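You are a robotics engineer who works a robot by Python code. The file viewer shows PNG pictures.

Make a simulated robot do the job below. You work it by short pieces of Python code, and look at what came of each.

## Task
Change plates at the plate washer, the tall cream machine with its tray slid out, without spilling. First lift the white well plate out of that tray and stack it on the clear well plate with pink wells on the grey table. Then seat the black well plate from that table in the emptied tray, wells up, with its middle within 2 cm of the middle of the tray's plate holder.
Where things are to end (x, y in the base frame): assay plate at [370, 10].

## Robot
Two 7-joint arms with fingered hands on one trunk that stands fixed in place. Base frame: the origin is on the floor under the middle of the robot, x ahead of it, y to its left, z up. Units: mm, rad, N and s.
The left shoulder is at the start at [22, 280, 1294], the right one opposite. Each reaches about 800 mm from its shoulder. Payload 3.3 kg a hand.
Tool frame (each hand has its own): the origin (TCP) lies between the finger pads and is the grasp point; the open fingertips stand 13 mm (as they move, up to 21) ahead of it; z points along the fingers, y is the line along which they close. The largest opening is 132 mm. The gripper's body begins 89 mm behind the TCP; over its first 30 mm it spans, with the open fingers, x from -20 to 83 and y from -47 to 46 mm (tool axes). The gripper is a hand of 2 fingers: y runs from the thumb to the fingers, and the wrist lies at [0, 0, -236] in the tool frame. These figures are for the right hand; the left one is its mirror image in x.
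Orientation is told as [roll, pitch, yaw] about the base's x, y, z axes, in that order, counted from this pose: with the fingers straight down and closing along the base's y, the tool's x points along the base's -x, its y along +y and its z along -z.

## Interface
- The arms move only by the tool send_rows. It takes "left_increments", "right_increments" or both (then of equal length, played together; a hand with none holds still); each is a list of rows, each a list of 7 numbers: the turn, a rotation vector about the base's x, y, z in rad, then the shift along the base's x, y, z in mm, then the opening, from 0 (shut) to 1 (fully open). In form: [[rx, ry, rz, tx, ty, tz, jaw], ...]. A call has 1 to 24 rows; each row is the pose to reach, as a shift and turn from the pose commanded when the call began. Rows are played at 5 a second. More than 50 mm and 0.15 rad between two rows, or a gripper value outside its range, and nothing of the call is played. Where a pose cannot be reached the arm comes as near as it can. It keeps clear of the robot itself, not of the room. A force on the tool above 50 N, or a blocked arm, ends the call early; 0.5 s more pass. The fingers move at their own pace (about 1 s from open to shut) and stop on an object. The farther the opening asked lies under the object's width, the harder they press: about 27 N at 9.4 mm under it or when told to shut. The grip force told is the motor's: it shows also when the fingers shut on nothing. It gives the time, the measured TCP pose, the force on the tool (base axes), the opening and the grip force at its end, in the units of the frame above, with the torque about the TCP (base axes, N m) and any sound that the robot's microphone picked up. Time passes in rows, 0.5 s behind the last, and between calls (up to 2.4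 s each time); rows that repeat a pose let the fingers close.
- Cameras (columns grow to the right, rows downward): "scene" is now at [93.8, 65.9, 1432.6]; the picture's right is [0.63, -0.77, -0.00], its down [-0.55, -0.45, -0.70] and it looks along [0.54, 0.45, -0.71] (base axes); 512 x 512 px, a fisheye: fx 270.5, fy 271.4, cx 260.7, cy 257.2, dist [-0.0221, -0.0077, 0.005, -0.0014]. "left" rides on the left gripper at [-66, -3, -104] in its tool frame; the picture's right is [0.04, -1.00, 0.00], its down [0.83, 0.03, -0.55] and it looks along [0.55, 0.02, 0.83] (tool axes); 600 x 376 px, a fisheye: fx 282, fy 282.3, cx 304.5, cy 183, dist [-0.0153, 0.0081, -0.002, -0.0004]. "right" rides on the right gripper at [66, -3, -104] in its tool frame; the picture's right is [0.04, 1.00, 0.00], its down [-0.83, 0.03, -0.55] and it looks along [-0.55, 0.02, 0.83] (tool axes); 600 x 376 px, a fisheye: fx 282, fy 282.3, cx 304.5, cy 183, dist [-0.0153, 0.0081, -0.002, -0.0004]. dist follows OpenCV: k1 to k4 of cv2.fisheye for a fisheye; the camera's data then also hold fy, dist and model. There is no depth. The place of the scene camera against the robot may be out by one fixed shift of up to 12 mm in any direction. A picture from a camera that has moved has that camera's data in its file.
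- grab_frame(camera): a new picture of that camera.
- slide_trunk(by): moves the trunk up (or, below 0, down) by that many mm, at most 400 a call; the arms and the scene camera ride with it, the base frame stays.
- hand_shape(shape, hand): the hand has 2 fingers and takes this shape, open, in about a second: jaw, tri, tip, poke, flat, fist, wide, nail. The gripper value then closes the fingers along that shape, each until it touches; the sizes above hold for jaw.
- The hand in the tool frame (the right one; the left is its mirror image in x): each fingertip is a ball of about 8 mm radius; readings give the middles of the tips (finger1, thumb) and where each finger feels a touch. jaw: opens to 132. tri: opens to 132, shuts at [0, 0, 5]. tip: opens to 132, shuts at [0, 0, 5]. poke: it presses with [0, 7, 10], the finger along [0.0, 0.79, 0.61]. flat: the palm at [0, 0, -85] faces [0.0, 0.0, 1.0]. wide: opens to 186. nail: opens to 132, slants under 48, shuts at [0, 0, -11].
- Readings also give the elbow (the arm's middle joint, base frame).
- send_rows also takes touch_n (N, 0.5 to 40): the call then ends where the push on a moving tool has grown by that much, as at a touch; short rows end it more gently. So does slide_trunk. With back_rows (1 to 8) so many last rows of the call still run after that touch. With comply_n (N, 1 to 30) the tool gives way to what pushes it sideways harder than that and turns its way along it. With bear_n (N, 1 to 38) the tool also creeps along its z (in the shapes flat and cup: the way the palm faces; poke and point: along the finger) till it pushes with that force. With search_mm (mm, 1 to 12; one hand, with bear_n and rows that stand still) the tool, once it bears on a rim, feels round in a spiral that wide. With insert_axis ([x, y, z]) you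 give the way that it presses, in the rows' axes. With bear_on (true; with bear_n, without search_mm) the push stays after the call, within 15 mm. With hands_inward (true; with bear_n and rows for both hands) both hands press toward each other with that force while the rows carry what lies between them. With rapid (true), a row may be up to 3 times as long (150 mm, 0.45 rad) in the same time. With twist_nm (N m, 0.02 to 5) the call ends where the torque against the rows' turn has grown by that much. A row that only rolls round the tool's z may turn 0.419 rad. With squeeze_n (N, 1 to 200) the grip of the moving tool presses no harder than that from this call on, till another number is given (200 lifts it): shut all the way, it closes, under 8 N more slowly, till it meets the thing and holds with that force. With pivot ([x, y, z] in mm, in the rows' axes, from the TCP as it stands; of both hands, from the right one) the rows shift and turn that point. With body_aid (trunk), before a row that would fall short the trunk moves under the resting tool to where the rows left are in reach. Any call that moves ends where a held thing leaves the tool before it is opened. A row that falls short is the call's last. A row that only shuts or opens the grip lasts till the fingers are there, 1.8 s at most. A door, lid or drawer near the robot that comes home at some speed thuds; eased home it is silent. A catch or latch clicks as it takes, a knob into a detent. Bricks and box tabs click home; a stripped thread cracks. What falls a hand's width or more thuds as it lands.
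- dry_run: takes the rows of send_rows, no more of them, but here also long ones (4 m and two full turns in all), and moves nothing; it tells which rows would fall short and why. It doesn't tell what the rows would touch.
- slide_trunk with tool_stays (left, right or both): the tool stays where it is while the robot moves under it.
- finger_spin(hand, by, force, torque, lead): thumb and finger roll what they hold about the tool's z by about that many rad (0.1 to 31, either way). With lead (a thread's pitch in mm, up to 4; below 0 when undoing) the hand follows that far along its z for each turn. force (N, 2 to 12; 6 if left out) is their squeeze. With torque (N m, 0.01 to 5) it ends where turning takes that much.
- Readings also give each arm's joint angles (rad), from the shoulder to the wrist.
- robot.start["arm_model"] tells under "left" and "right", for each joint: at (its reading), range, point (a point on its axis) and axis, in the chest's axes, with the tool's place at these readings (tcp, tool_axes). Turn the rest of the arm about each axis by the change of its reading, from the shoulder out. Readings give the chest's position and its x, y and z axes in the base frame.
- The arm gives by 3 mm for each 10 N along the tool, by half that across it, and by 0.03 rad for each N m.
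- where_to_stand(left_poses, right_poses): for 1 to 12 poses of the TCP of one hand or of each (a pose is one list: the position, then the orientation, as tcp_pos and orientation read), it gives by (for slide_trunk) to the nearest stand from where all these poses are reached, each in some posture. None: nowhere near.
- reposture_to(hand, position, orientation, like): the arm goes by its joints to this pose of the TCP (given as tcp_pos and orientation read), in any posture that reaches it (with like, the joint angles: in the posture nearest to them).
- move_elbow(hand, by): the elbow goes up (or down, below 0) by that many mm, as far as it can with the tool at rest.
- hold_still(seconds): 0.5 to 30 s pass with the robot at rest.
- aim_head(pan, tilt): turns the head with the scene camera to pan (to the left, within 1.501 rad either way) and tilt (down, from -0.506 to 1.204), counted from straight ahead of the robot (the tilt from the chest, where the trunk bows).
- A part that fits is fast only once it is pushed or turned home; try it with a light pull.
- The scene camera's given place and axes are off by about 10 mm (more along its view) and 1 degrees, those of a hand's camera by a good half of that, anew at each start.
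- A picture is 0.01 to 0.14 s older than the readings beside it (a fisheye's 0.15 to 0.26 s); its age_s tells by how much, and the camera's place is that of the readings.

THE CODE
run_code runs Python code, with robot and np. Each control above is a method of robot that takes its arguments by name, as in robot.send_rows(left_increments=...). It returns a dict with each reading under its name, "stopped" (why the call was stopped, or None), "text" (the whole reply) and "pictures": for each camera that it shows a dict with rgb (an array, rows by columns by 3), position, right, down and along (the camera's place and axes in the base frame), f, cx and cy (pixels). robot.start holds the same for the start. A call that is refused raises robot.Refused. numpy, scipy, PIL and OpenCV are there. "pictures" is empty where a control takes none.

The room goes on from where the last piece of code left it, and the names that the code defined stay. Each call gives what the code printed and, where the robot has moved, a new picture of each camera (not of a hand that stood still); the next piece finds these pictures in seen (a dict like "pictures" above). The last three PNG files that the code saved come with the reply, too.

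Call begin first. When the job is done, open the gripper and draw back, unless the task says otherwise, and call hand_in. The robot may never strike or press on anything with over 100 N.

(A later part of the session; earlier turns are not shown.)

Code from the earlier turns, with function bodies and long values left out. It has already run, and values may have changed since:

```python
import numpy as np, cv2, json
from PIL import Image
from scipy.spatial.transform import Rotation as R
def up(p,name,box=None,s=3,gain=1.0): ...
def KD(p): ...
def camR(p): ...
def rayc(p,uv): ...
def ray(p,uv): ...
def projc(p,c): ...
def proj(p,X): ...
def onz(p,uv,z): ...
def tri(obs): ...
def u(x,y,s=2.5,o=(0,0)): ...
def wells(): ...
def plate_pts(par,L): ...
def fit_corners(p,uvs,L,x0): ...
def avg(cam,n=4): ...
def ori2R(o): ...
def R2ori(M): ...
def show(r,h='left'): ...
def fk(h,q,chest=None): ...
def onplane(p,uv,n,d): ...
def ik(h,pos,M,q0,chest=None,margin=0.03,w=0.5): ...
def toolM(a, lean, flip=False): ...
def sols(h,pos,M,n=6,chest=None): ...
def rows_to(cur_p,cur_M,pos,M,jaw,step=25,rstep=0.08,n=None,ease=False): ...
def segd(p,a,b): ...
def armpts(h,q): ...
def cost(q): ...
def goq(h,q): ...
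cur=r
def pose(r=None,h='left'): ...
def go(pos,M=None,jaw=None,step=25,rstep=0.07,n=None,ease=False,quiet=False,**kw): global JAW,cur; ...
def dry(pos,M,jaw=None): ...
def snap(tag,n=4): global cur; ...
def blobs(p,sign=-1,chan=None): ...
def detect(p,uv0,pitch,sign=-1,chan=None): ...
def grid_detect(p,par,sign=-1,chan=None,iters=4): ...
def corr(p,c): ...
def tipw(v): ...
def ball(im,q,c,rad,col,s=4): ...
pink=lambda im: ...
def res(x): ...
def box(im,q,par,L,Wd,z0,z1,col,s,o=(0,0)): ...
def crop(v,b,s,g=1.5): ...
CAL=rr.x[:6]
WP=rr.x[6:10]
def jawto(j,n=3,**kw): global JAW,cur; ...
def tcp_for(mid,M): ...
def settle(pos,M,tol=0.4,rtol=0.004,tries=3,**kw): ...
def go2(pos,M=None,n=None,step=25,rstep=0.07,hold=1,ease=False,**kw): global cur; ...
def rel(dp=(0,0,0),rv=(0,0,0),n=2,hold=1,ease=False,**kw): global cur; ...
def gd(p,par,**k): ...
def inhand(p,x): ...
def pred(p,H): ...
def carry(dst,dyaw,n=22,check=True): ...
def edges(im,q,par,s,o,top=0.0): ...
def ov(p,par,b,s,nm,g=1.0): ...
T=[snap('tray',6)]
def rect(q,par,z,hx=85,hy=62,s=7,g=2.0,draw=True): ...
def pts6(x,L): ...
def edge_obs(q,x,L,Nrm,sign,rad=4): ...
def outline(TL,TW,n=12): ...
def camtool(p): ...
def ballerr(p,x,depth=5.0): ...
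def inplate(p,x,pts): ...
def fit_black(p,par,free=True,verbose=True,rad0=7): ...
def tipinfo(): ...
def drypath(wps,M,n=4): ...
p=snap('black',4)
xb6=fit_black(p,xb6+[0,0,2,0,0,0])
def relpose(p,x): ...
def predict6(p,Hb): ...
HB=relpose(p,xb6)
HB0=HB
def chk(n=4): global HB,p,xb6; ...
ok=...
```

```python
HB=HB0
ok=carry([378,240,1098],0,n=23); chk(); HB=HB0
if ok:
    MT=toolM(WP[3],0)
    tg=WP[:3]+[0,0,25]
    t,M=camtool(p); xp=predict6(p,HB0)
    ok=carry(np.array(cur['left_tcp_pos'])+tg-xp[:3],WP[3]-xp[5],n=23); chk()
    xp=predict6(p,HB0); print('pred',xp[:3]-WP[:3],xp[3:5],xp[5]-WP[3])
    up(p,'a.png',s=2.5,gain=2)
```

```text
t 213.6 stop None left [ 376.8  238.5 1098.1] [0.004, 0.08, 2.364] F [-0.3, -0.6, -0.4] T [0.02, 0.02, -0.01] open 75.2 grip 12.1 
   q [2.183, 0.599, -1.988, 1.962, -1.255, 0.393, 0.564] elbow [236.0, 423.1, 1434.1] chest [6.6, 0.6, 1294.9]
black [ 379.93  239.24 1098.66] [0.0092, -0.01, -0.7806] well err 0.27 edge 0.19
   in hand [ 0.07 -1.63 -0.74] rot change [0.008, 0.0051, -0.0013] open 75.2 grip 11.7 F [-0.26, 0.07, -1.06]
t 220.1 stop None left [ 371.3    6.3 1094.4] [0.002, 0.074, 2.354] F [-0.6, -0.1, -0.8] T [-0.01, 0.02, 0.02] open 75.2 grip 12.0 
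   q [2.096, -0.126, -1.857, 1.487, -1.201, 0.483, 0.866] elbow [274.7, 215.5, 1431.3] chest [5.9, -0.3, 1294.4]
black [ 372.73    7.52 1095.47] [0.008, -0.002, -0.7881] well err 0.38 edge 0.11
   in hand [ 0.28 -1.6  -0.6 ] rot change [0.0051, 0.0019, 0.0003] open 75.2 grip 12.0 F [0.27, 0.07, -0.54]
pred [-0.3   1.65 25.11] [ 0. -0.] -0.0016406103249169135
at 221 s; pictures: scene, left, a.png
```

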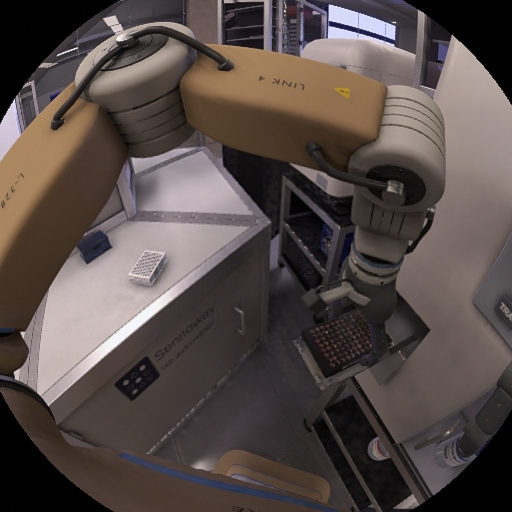

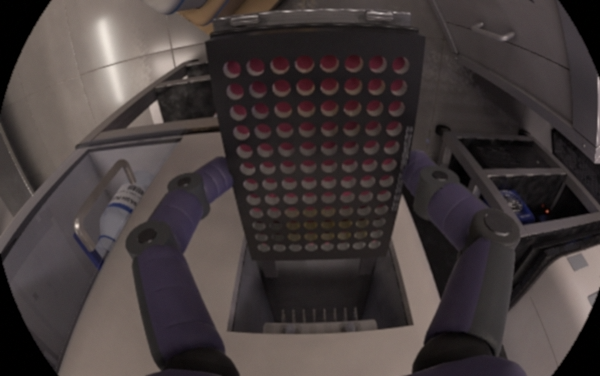

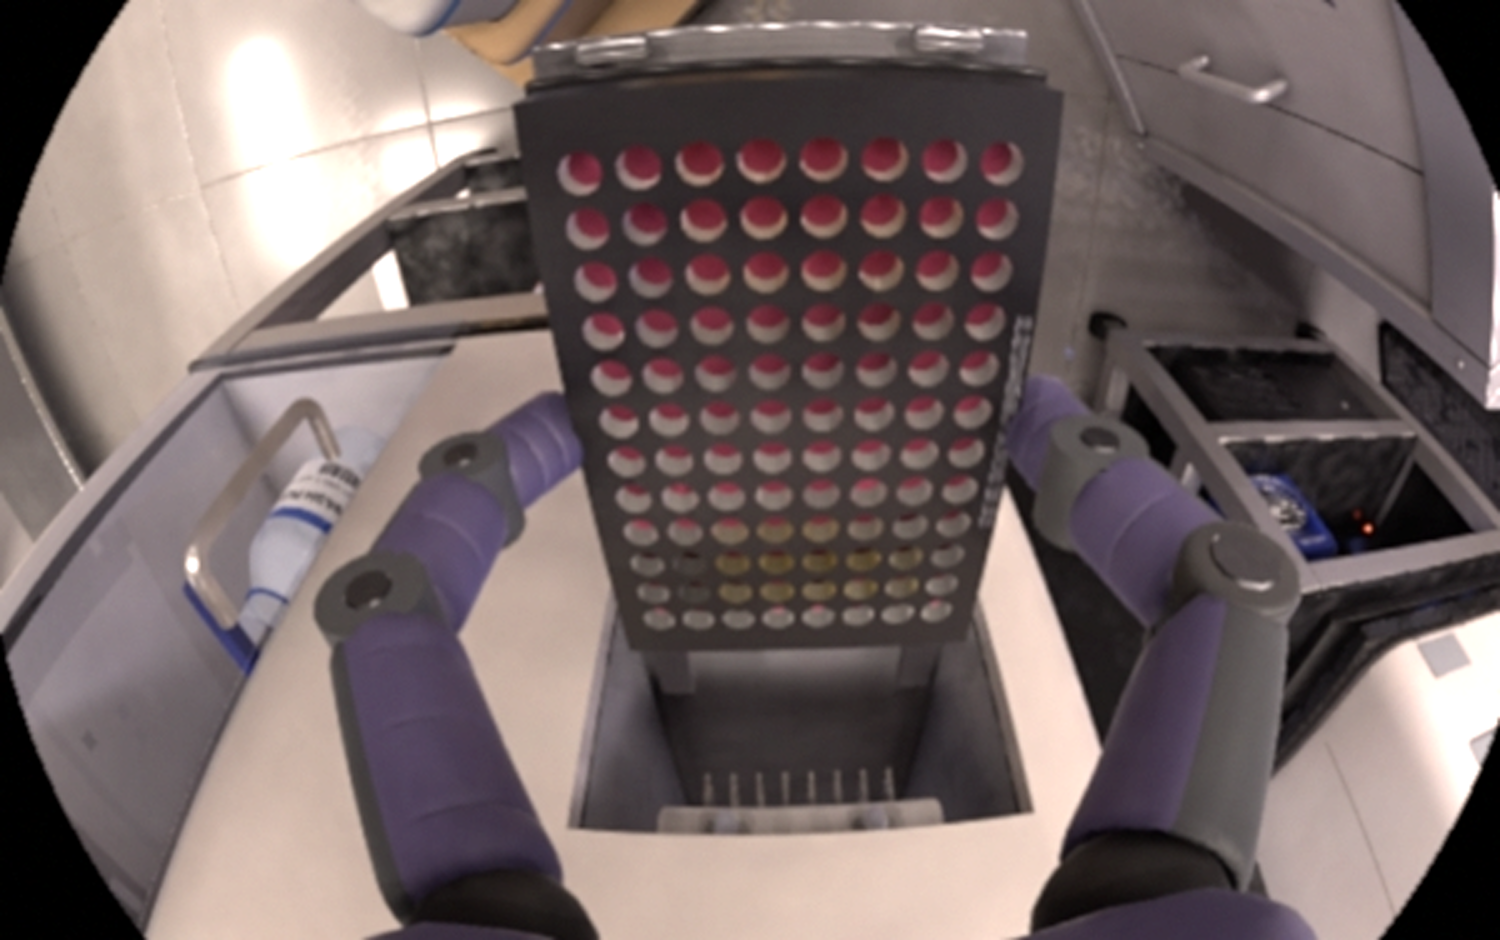

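```python
def cmp(p,nm):
    q=corr(p,CAL); xp=predict6(p,HB0); print('plate rel. holder (long, side, up)',(xp[:3]-WP[:3])@R.from_euler('z',WP[3]).as_matrix(),'tilt',np.round(xp[3:5],4).tolist(),'yaw',round(xp[5]-WP[3],4))
    ims=[rect(qq,WP,z,s=9)[:,:330] for qq,z in [(corr(T[0],CAL),1056),(q,1056),(corr(T[0],CAL),1061),(q,1061)]]
    Image.fromarray(np.hstack(ims)).save(nm)
HB=HB0
cmp(p,'a.png')
xp=predict6(p,HB0); d=WP[:3]+[0,0,10]-xp[:3]
rel(d*[0.6,0.6,1],n=6,ease=True,touch_n=2.5); show(cur); chk(); HB=HB0
cmp(p,'b.png'); up(p,'c.png',box=(180,0,450,110),s=5,gain=2)
```

```text
plate rel. holder (long, side, up) [-1.38  0.96 25.11] tilt [0.0029, -0.0] yaw -0.0016
t 222.3 stop None left [ 370.2    4.8 1080.8] [0.002, 0.074, 2.354] F [0.5, -0.1, -1.3] T [-0.01, 0.0, 0.02] open 75.2 grip 12.1 
   q [2.061, -0.131, -1.869, 1.494, -1.187, 0.449, 0.874] elbow [279.3, 218.7, 1421.8] chest [5.9, -0.4, 1294.4]
black [ 371.92    5.66 1079.41] [0.0077, 0.0008, -0.7899] well err 0.87 edge 0.10
   in hand [ 0.89 -1.65 -0.4 ] rot change [0.0047, -0.0019, -0.0014] open 75.2 grip 11.5 F [0.16, -0.12, -0.55]
plate rel. holder (long, side, up) [-1.26 -0.97  9.2 ] tilt [0.0031, -0.0012] yaw -0.0051
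at 223 s; pictures: scene, left, a.png, b.png, c.png
```

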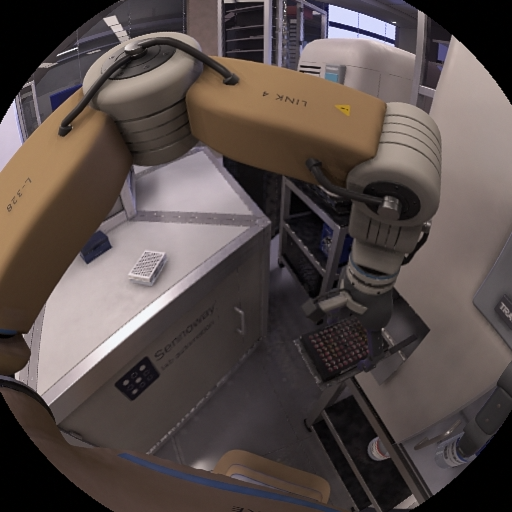

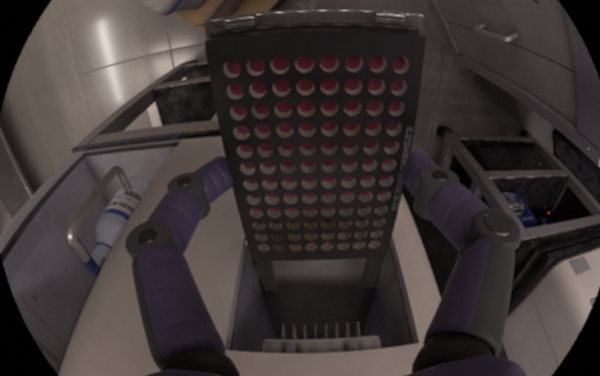

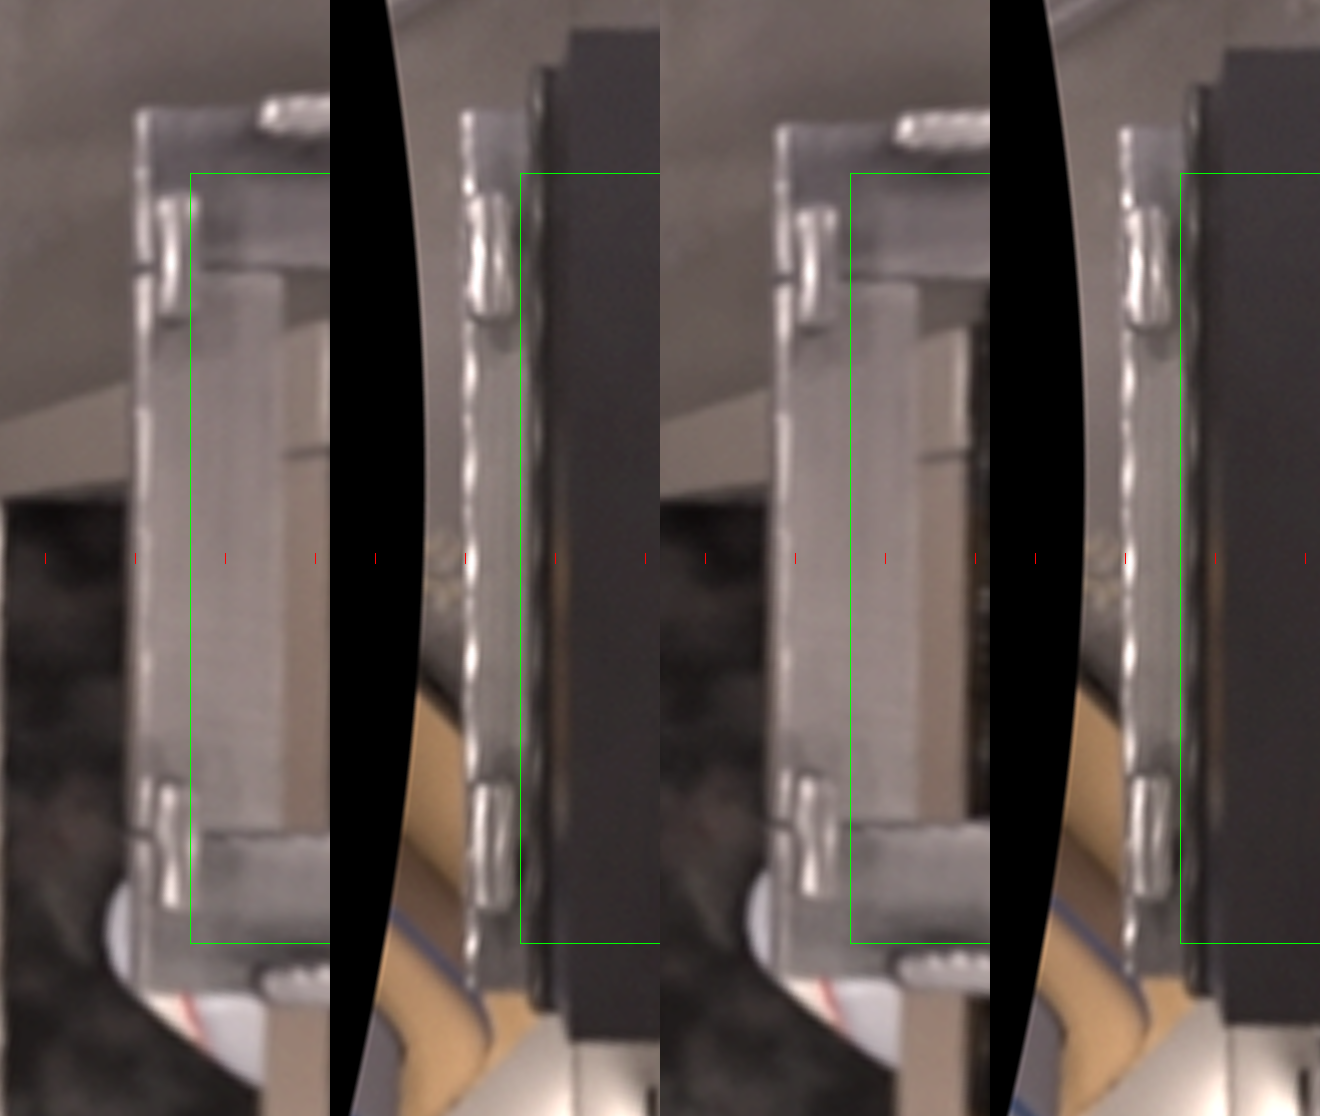

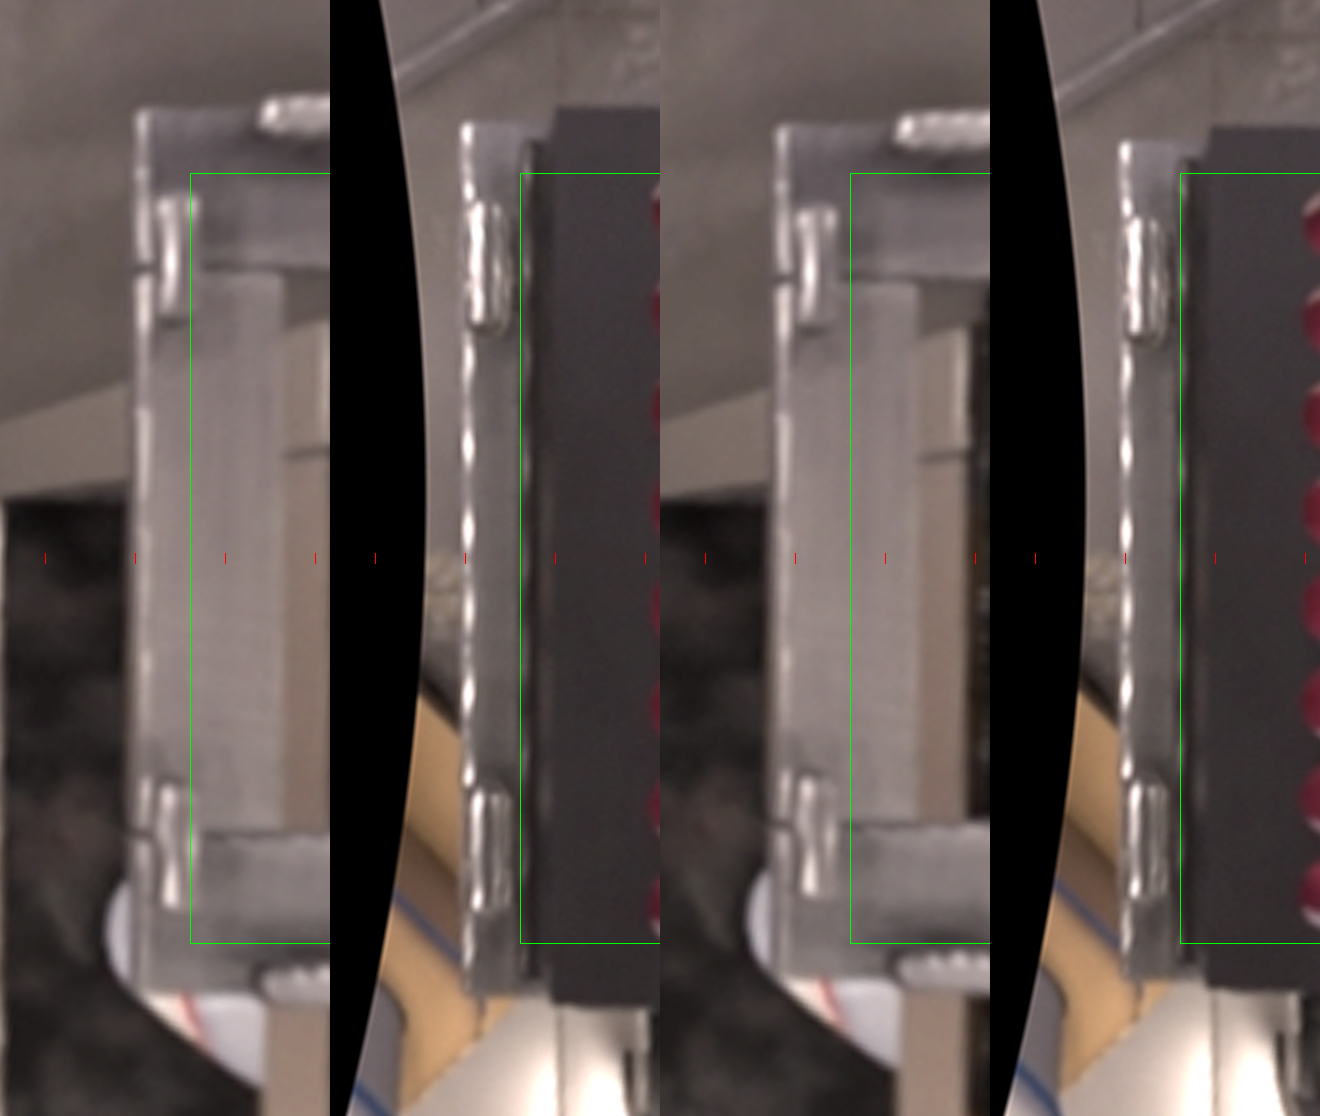

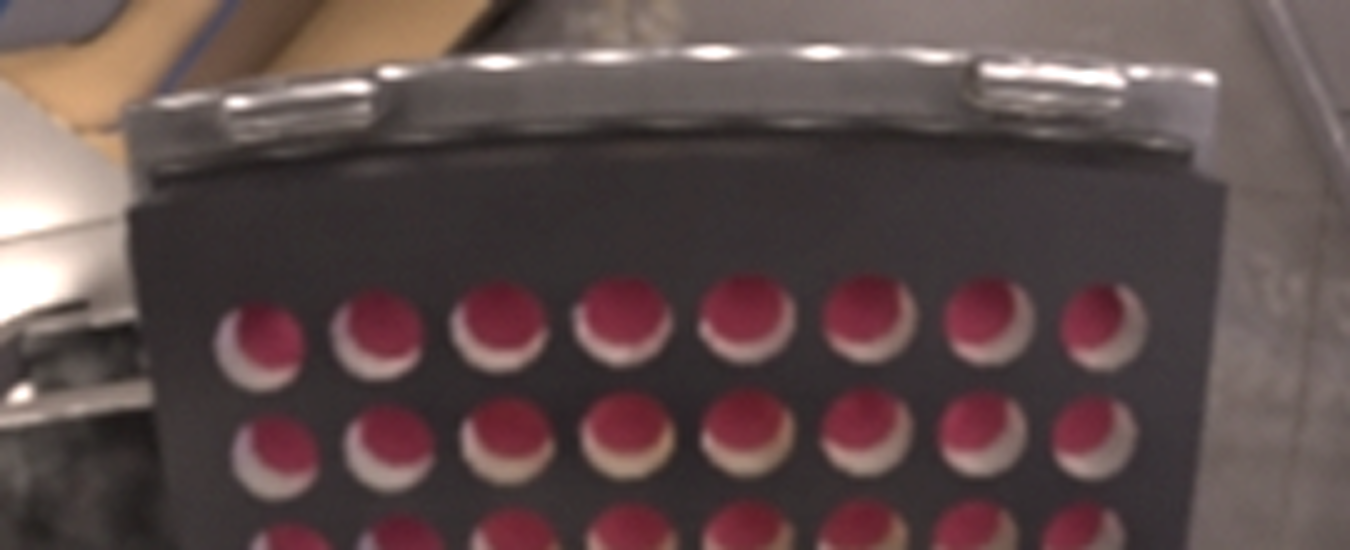

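```python
eT=np.array([np.cos(WP[3]),np.sin(WP[3]),0]); sT=np.array([-eT[1],eT[0],0])
rel(eT*1.4+sT*0.7+[0,0,-2],(-0.002*eT[0],-0.002*eT[1],0.003),n=3,touch_n=2.5); show(cur); chk(); HB=HB0
cmp(p,'b.png'); up(p,'c.png',box=(180,0,450,110),s=5,gain=2)
```

```text
t 224.0 stop None left [ 371.8    4.6 1077.9] [0.002, 0.074, 2.354] F [0.0, -0.2, -0.6] T [0.0, -0.01, 0.01] open 75.2 grip 11.8 
   q [2.056, -0.134, -1.874, 1.487, -1.183, 0.447, 0.869] elbow [276.1, 212.0, 1417.9] chest [5.9, -0.3, 1294.4]
black [ 374.84    5.68 1078.17] [0.0071, 0.0035, -0.7897] well err 0.83 edge 0.14
   in hand [ 0.9  -1.58 -0.56] rot change [0.0041, -0.0047, -0.0023] open 75.2 grip 11.9 F [-0.15, 0.34, -0.65]
plate rel. holder (long, side, up) [0.79 1.18 7.8 ] tilt [0.0033, -0.0012] yaw -0.0058
at 224 s; pictures: scene, b.png, c.png
```

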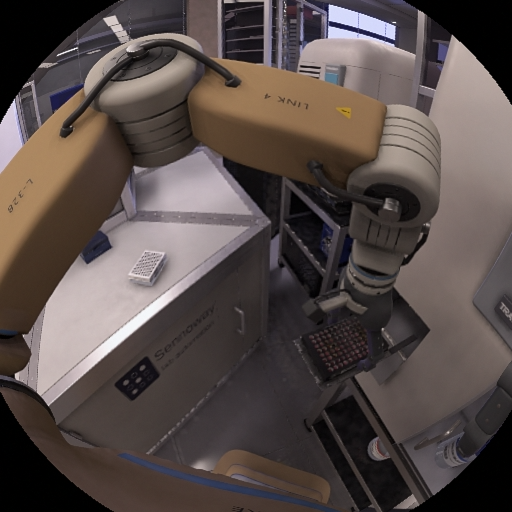

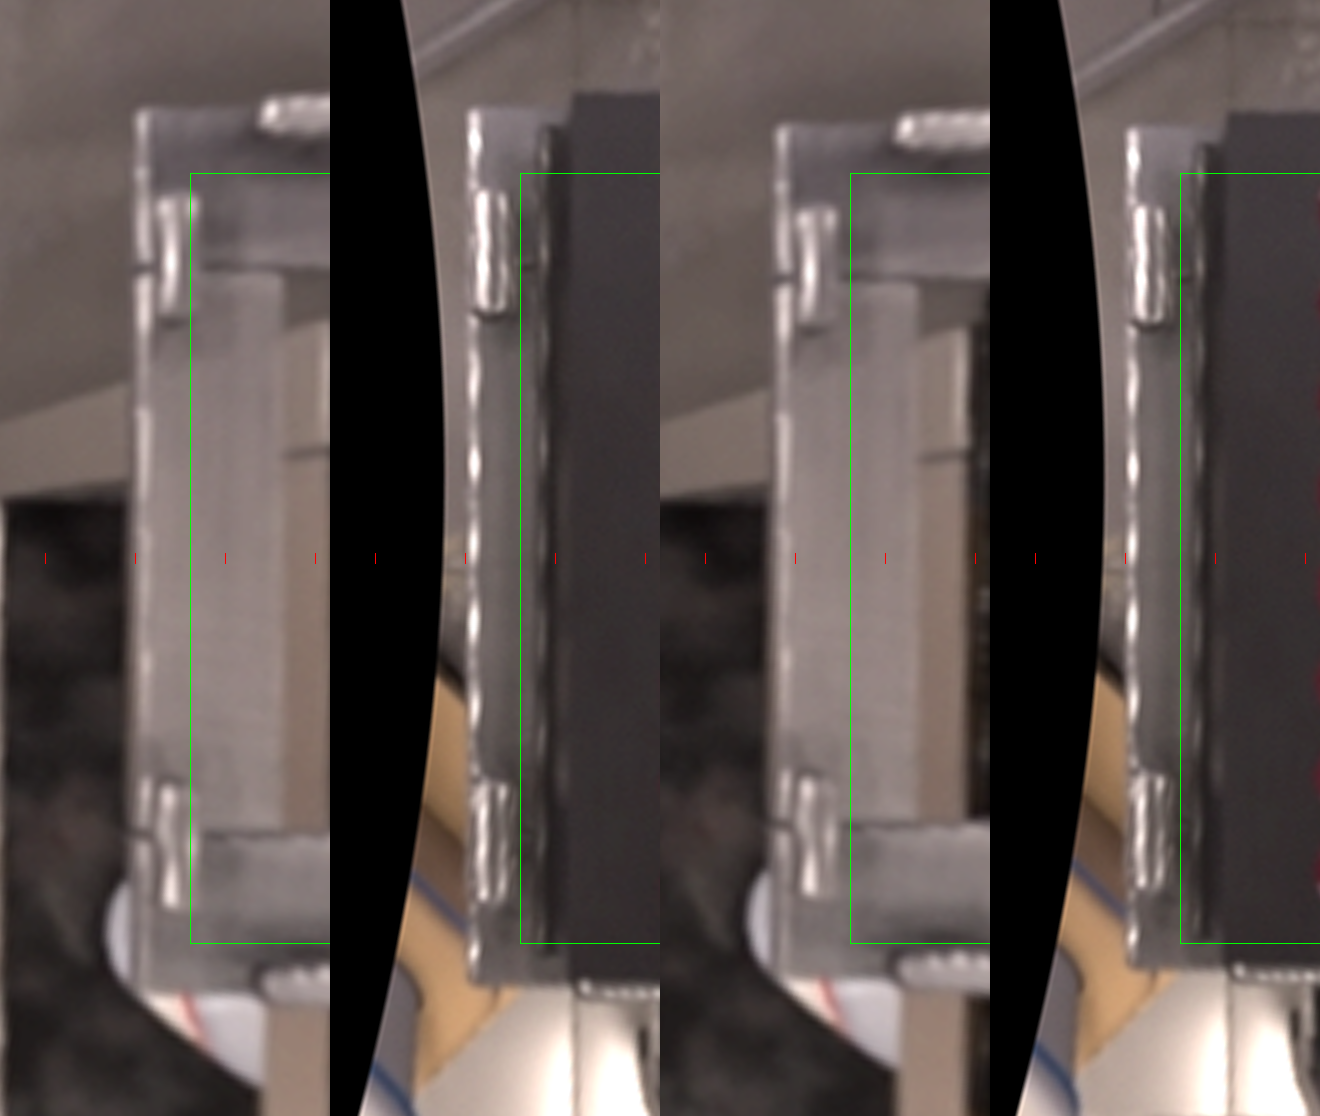

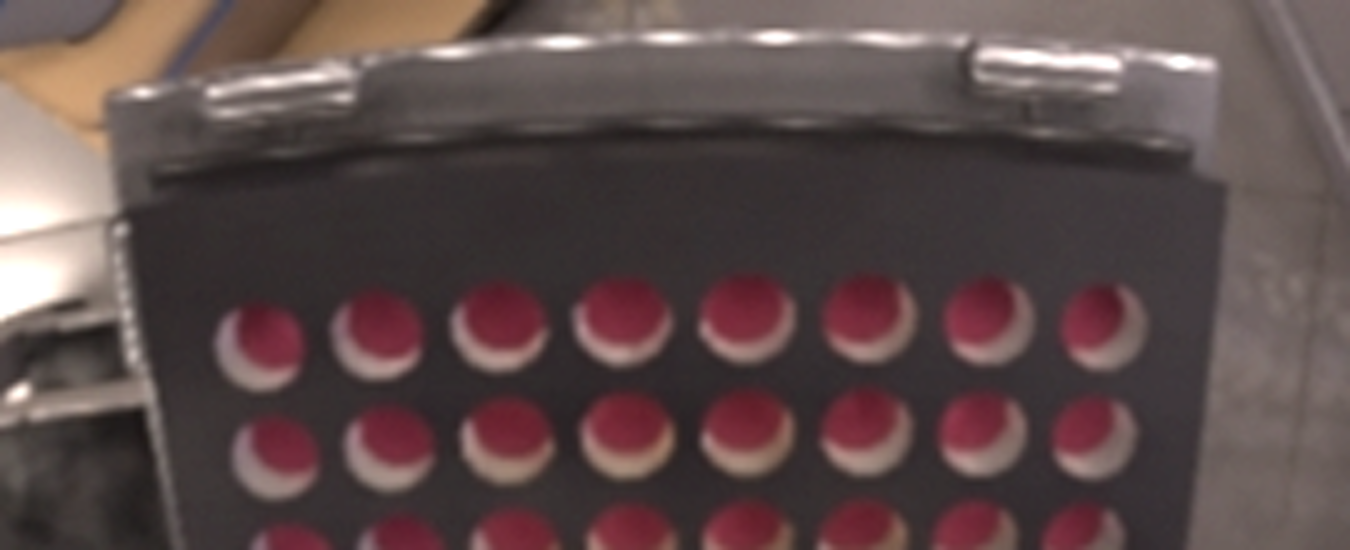

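```python
rel(-sT*0.2+[0,0,-11],n=18,touch_n=2.5,hold=0); show(cur); tipinfo(); chk(); tipinfo(); HB=HB0
cmp(p,'b.png'); up(p,'c.png',s=2.5,gain=2)
```

```text
>> stopped in row 15 (left hand): the force on the tool changed by as much as was asked; the commanded pose now lies on the row's line, as far along as the tool got ["stopped in row 15 (left hand): the force on the tool changed by as much as was asked; the commanded pose now lies on the row's line, as far along as the tool got"]
t 228.0 stop stopped in row 15 (left hand): the force on the tool changed by as much as was asked; the commanded pose now lies on the row's line, as far along as the tool got left [ 371.4    4.4 1069.5] [0.004, 0.074, 2.354] F [-0.8, -0.8, 0.9] T [-0.05, 0.03, 0.03] open 75.1 grip 11.3 
   q [2.037, -0.133, -1.88, 1.492, -1.176, 0.428, 0.873] elbow [280.4, 214.1, 1416.9] chest [5.9, -0.3, 1294.4]
   tips [[-0.1, 44.8, 5.3], [0.1, -46.5, 5.0]] touch [[-1.3, 41.0, 7.4], [0.1, -41.8, 5.1]] meanF None
black [ 374.25    6.26 1069.96] [0.0008, 0.0025, -0.7895] well err 0.70 edge 0.29
   in hand [ 0.82 -1.66 -0.25] rot change [0.0006, -0.0038, -0.0011] open 75.1 grip 12.0 F [-0.13, 0.02, 1.54]
   tips [[-0.1, 44.8, 5.3], [0.1, -46.5, 5.0]] touch [[-0.3, 40.5, 7.9], [0.0, -42.3, 5.5]] meanF [-0.13, 0.02, 1.54]
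plate rel. holder (long, side, up) [ 0.02  1.09 -0.09] tilt [0.0003, -0.0013] yaw -0.0041
at 229 s; pictures: scene, left, b.png, c.png
```

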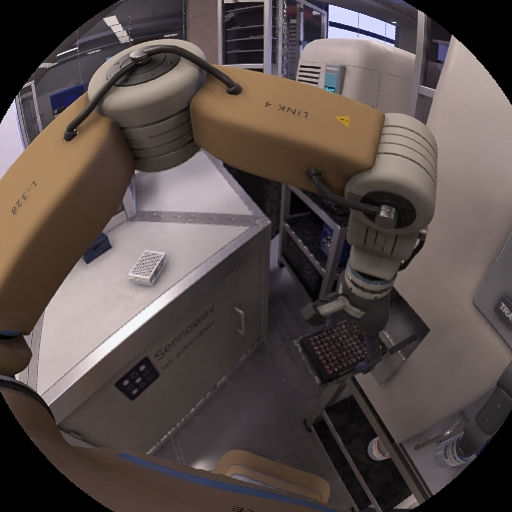

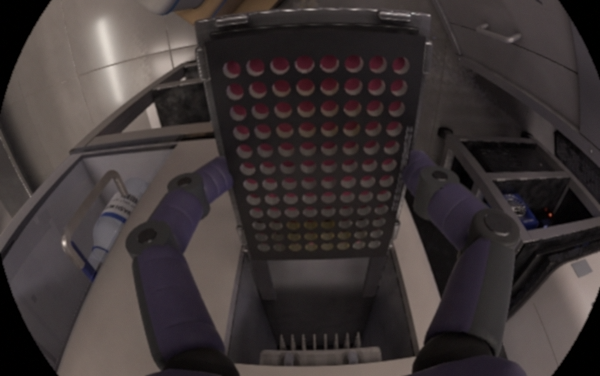

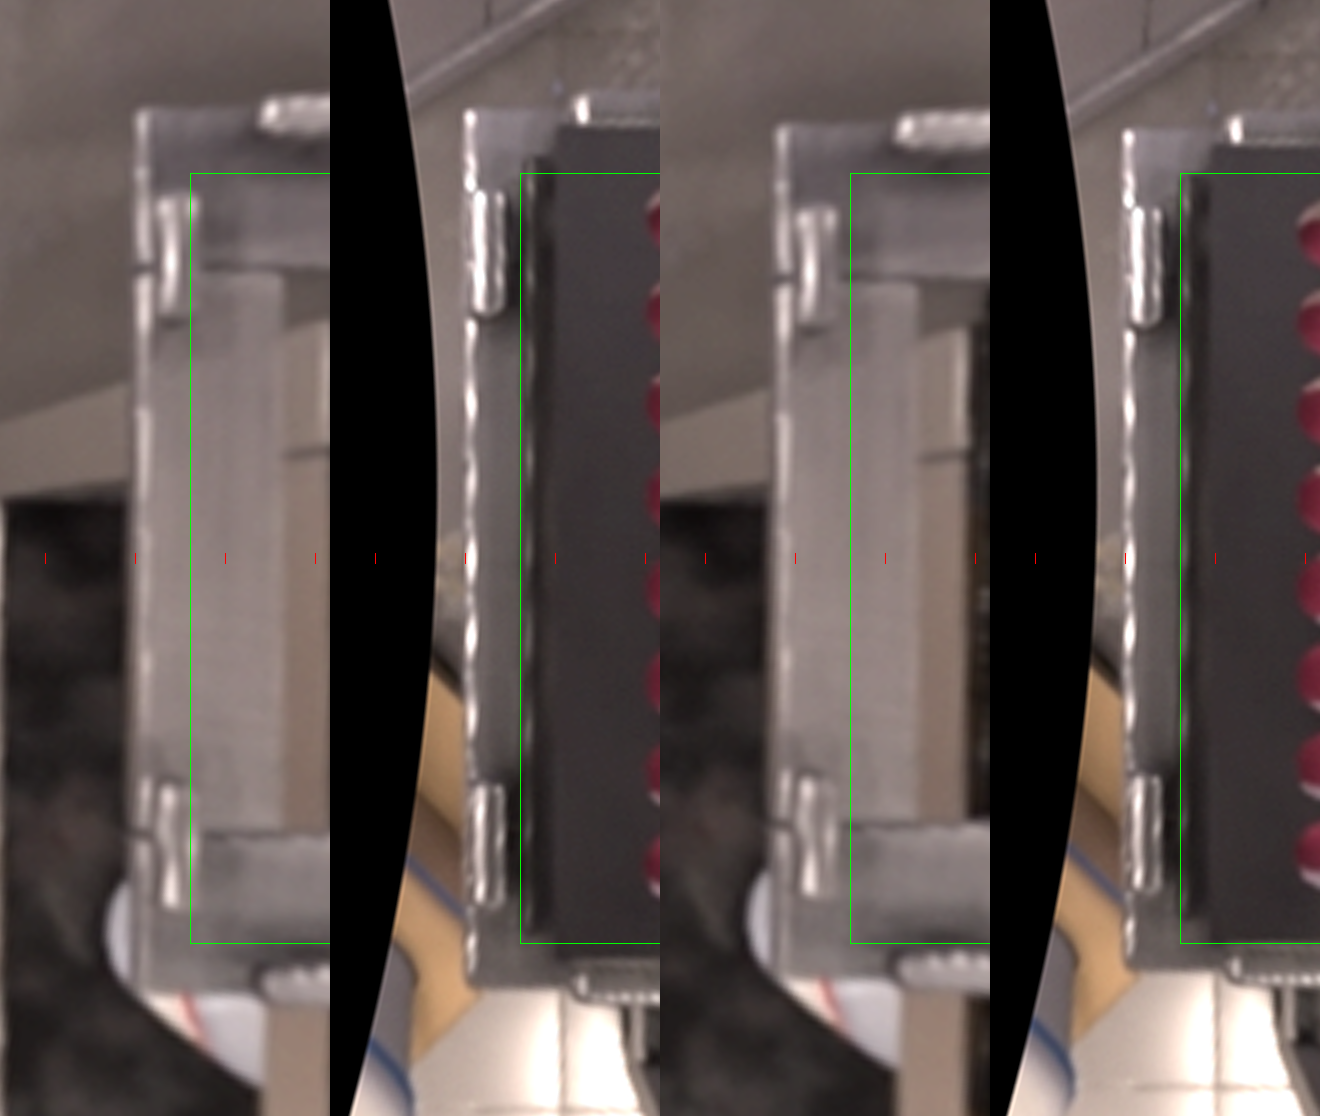

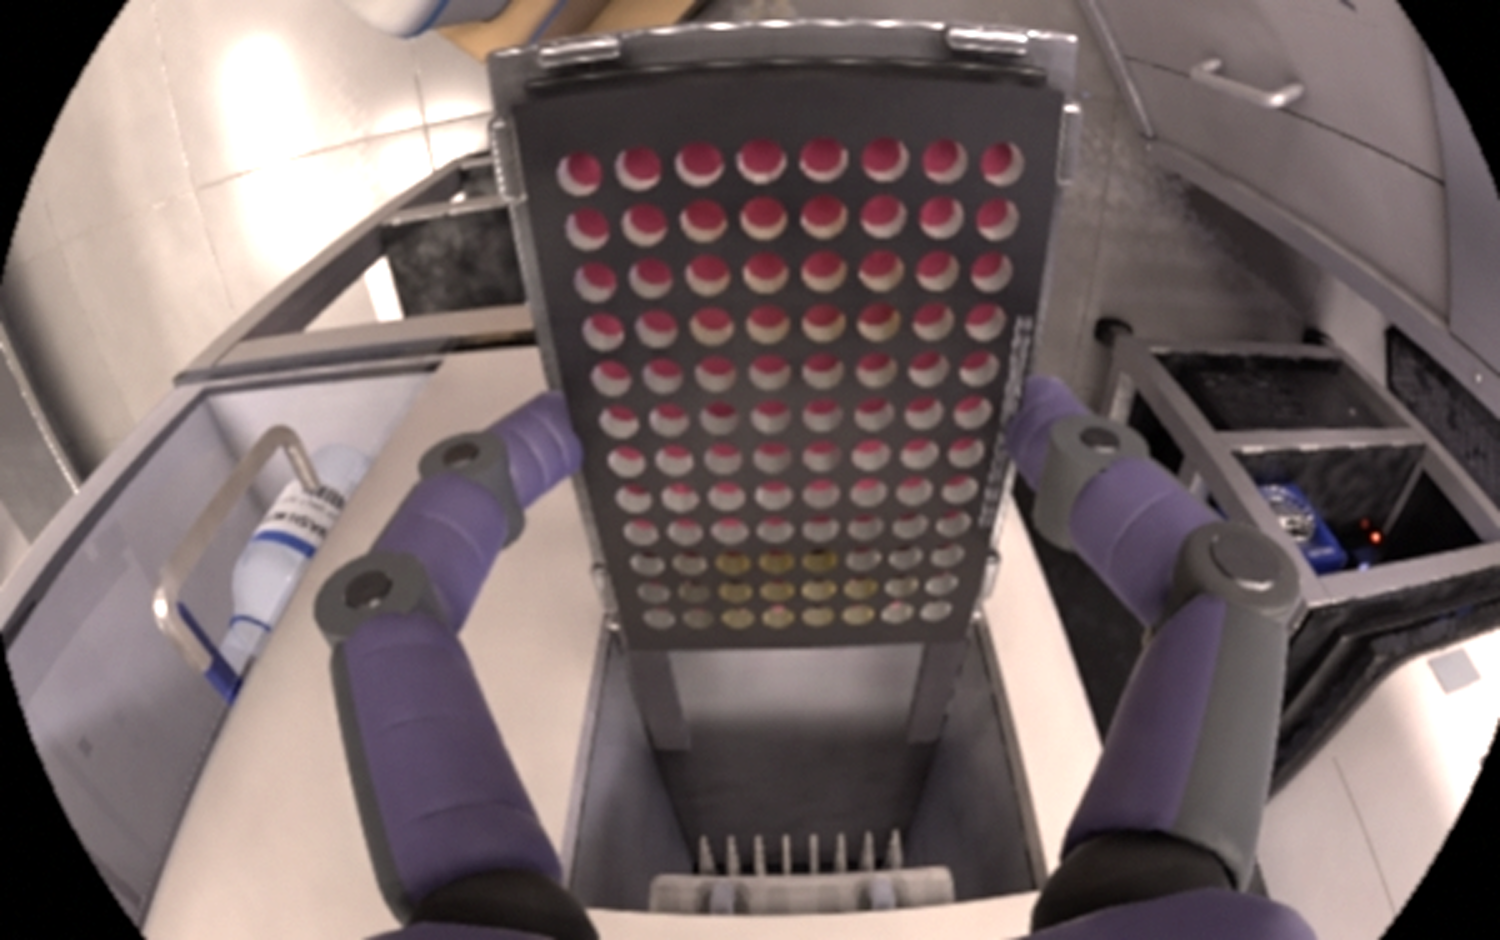

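```python
jawto(0.80,n=8); show(cur); tipinfo()
p=snap('black',4); xs=fit_black(p,predict6(p,HB0),rad0=3)
if cur['left_opening']>95:
    rel(np.array([0,0,45])-eT*15,n=8,ease=True); show(cur)
    p=snap('black',6); xs=fit_black(p,xs,rad0=3); print('rel. holder',xs[:3]-WP[:3])
    im=crop(p,(180,0,450,260),5,2.0); Image.fromarray(im).save('a.png')
    Image.fromarray(rect(corr(p,CAL),WP,1058)).save('b.png')
```

```text
t 232.3 stop None left [ 371.5    5.1 1069.9] [0.002, 0.074, 2.354] F [-0.8, 0.2, -0.3] T [0.0, 0.02, 0.0] open 102.6 grip 0.1 
   q [2.039, -0.136, -1.88, 1.491, -1.176, 0.426, 0.876] elbow [282.8, 213.0, 1413.9] chest [5.9, -0.3, 1294.4]
   tips [[0.4, 60.0, 4.8], [0.4, -61.0, 5.4]] touch None meanF [-0.02, 0.1, 0.31]
black [ 374.45    6.28 1068.89] [0.0043, 0.0039, -0.79] well err 0.34 edge 0.14
t 234.7 stop None left [ 361.3   15.7 1115. ] [0.002, 0.076, 2.354] F [0.3, 0.5, 0.1] T [0.0, 0.0, -0.01] open 102.6 grip 0.1 
   q [2.133, -0.08, -1.806, 1.55, -1.241, 0.501, 0.883] elbow [270.9, 229.3, 1443.5] chest [5.8, -0.2, 1294.4]
black [ 374.69    5.28 1069.47] [0.0053, 0.0109, -0.7868] well err 0.25 edge 0.18
rel. holder [ 2.02 -1.06 -0.95]
at 235 s; pictures: scene, left, a.png, b.png
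```

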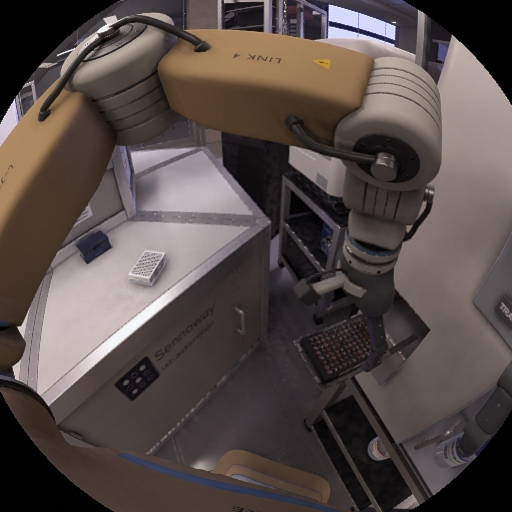

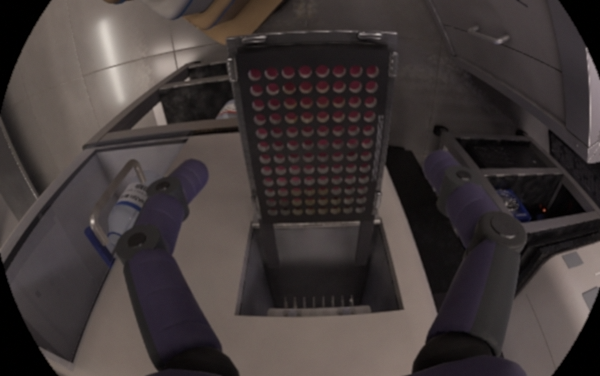

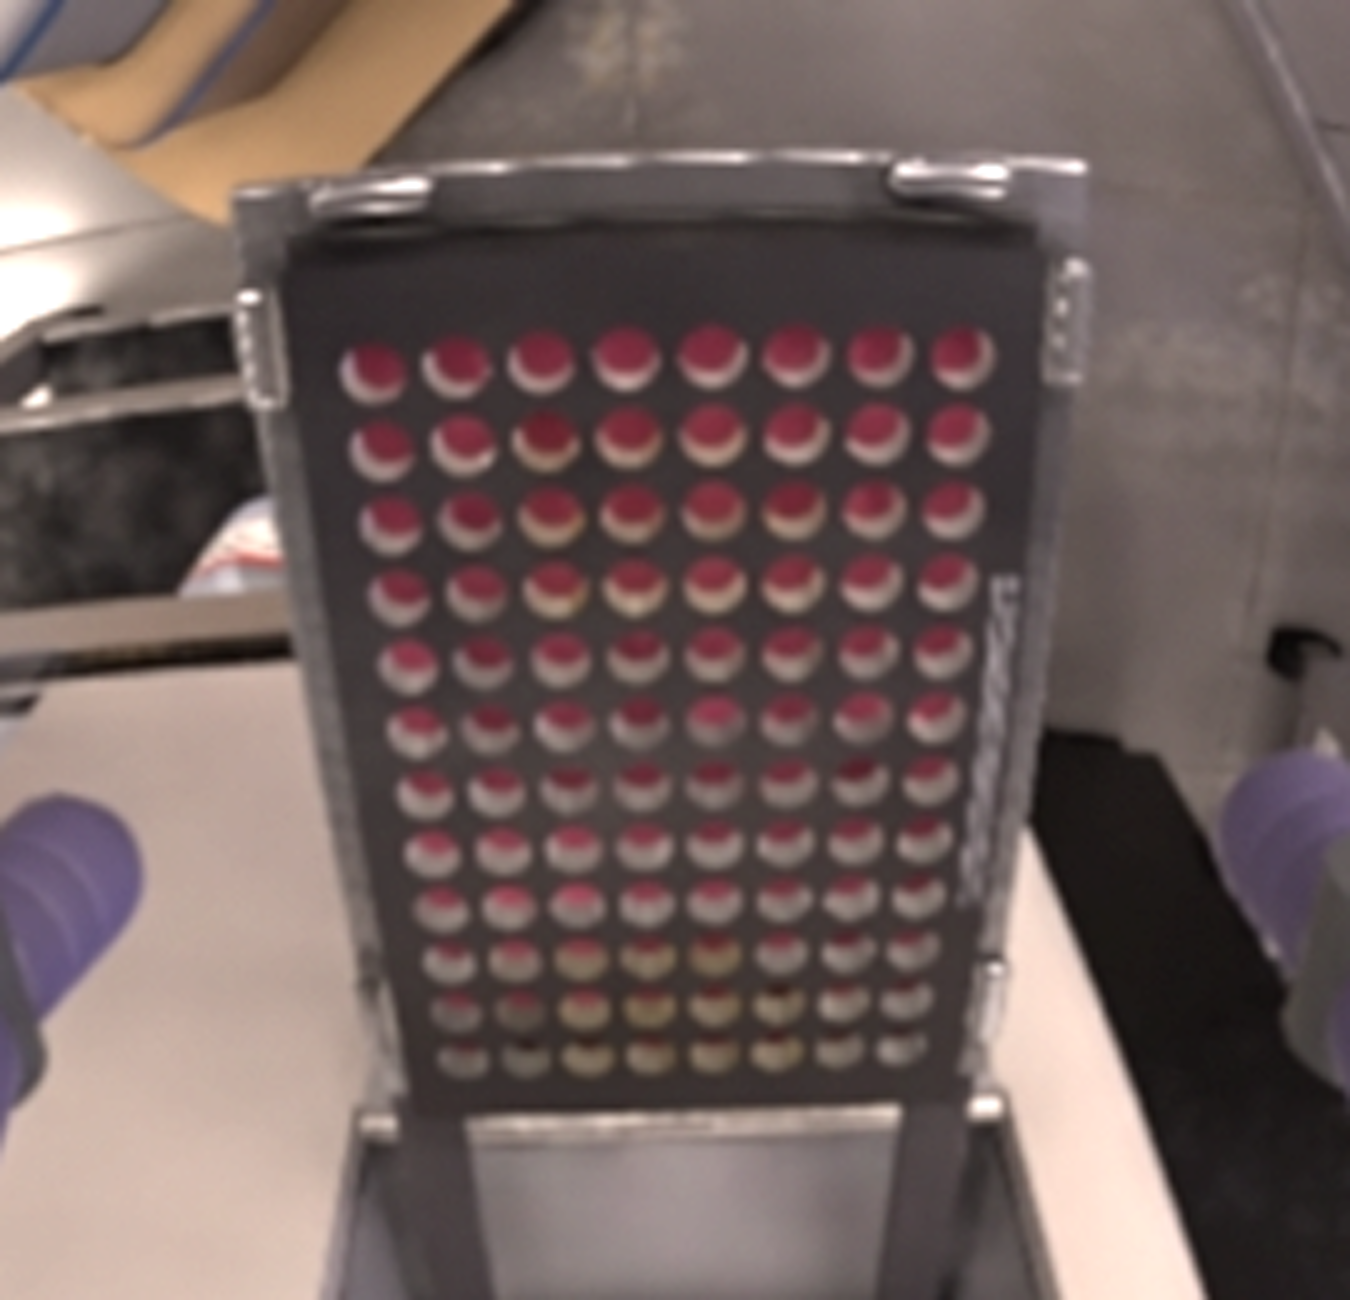

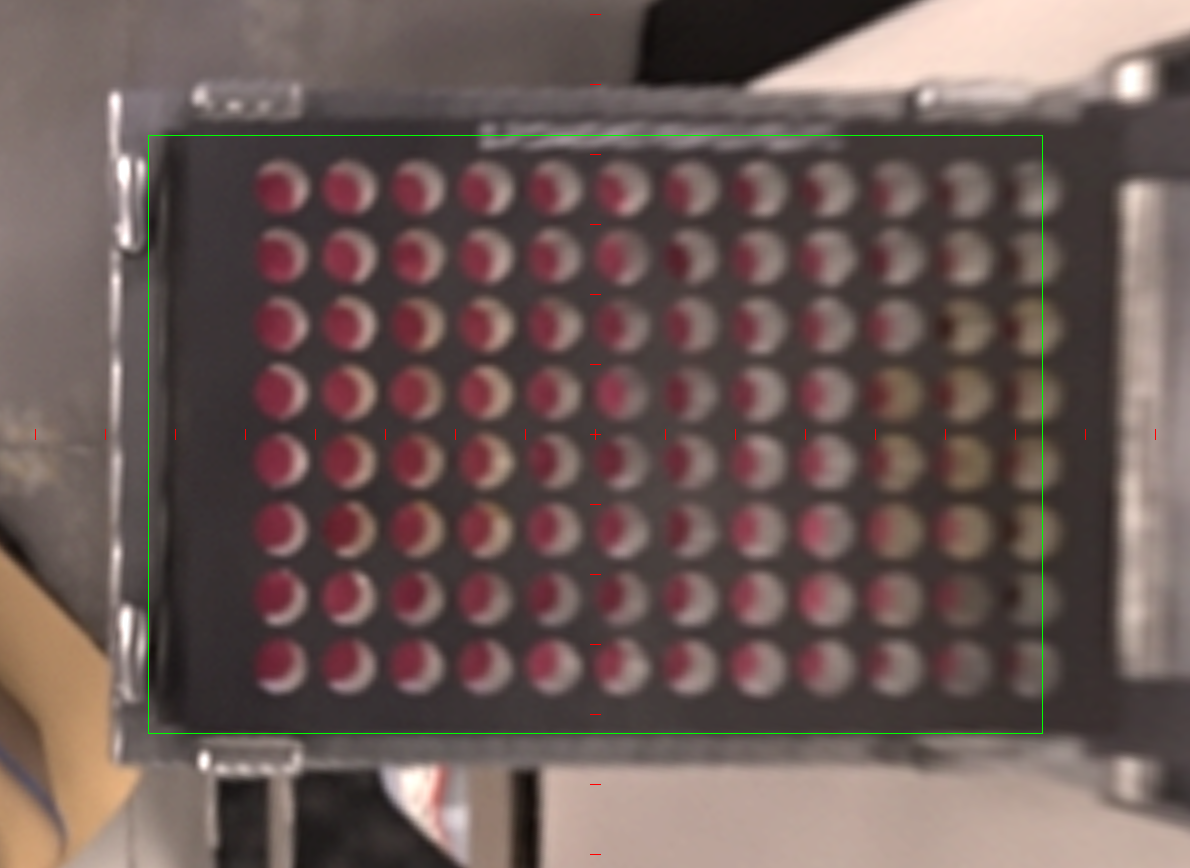

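```python
jawto(1.0,n=2)
go2([400,130,1130],toolM(-1.2,0.4),step=20); show(cur)
p=snap('final',6); im=crop(p,(100,30,400,280),4,2.2); edges(im,corr(p,CAL),np.r_[373.5,6,1070.2,WP[3]],4,(100,30)); Image.fromarray(im).save('a.png')
go2([380,330,1120],toolM(0.3,0.25),step=25,rstep=0.08); show(cur)
p=snap('final',4); up(p,'b.png',s=2.5,gain=1.1)
robot.aim_head(pan=0.3,tilt=0.85)
ps=avg('scene',6); up(ps,'c.png',s=2.8,gain=1.3)
show(cur,'right')
```

```text
t 239.8 stop None left [ 399.   131.2 1130.5] [0.002, 0.402, 1.951] F [0.7, 0.5, 0.0] T [0.03, -0.03, 0.01] open 130.9 grip 0.0 
   q [2.112, 0.588, -1.847, 1.951, -1.014, 0.33, 0.297] elbow [248.3, 420.1, 1421.9] chest [5.0, 0.8, 1296.8]
t 244.7 stop None left [ 380.7  330.5 1118.7] [0.001, 0.252, -2.846] F [-0.2, 0.1, 1.3] T [0.0, -0.03, -0.03] open 130.9 grip 0.1 
   q [2.407, 0.782, -2.171, 2.161, -1.281, 0.223, 1.569] elbow [185.3, 467.8, 1452.4] chest [5.0, 1.9, 1296.0]
t 245.2 stop None right [ 199.4 -102.6 1303.2] [0.098, 0.322, 0.647] F [-0.8, 0.2, -0.4] T [0.02, 0.01, 0.0] open 90.8 grip 0.1 
   q [2.848, -0.014, -2.007, 1.674, -1.258, 1.539, 0.834] elbow [119.8, -246.5, 1571.7] chest [5.0, 2.0, 1296.0]
at 246 s; pictures: scene, left, a.png, b.png, c.png
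```

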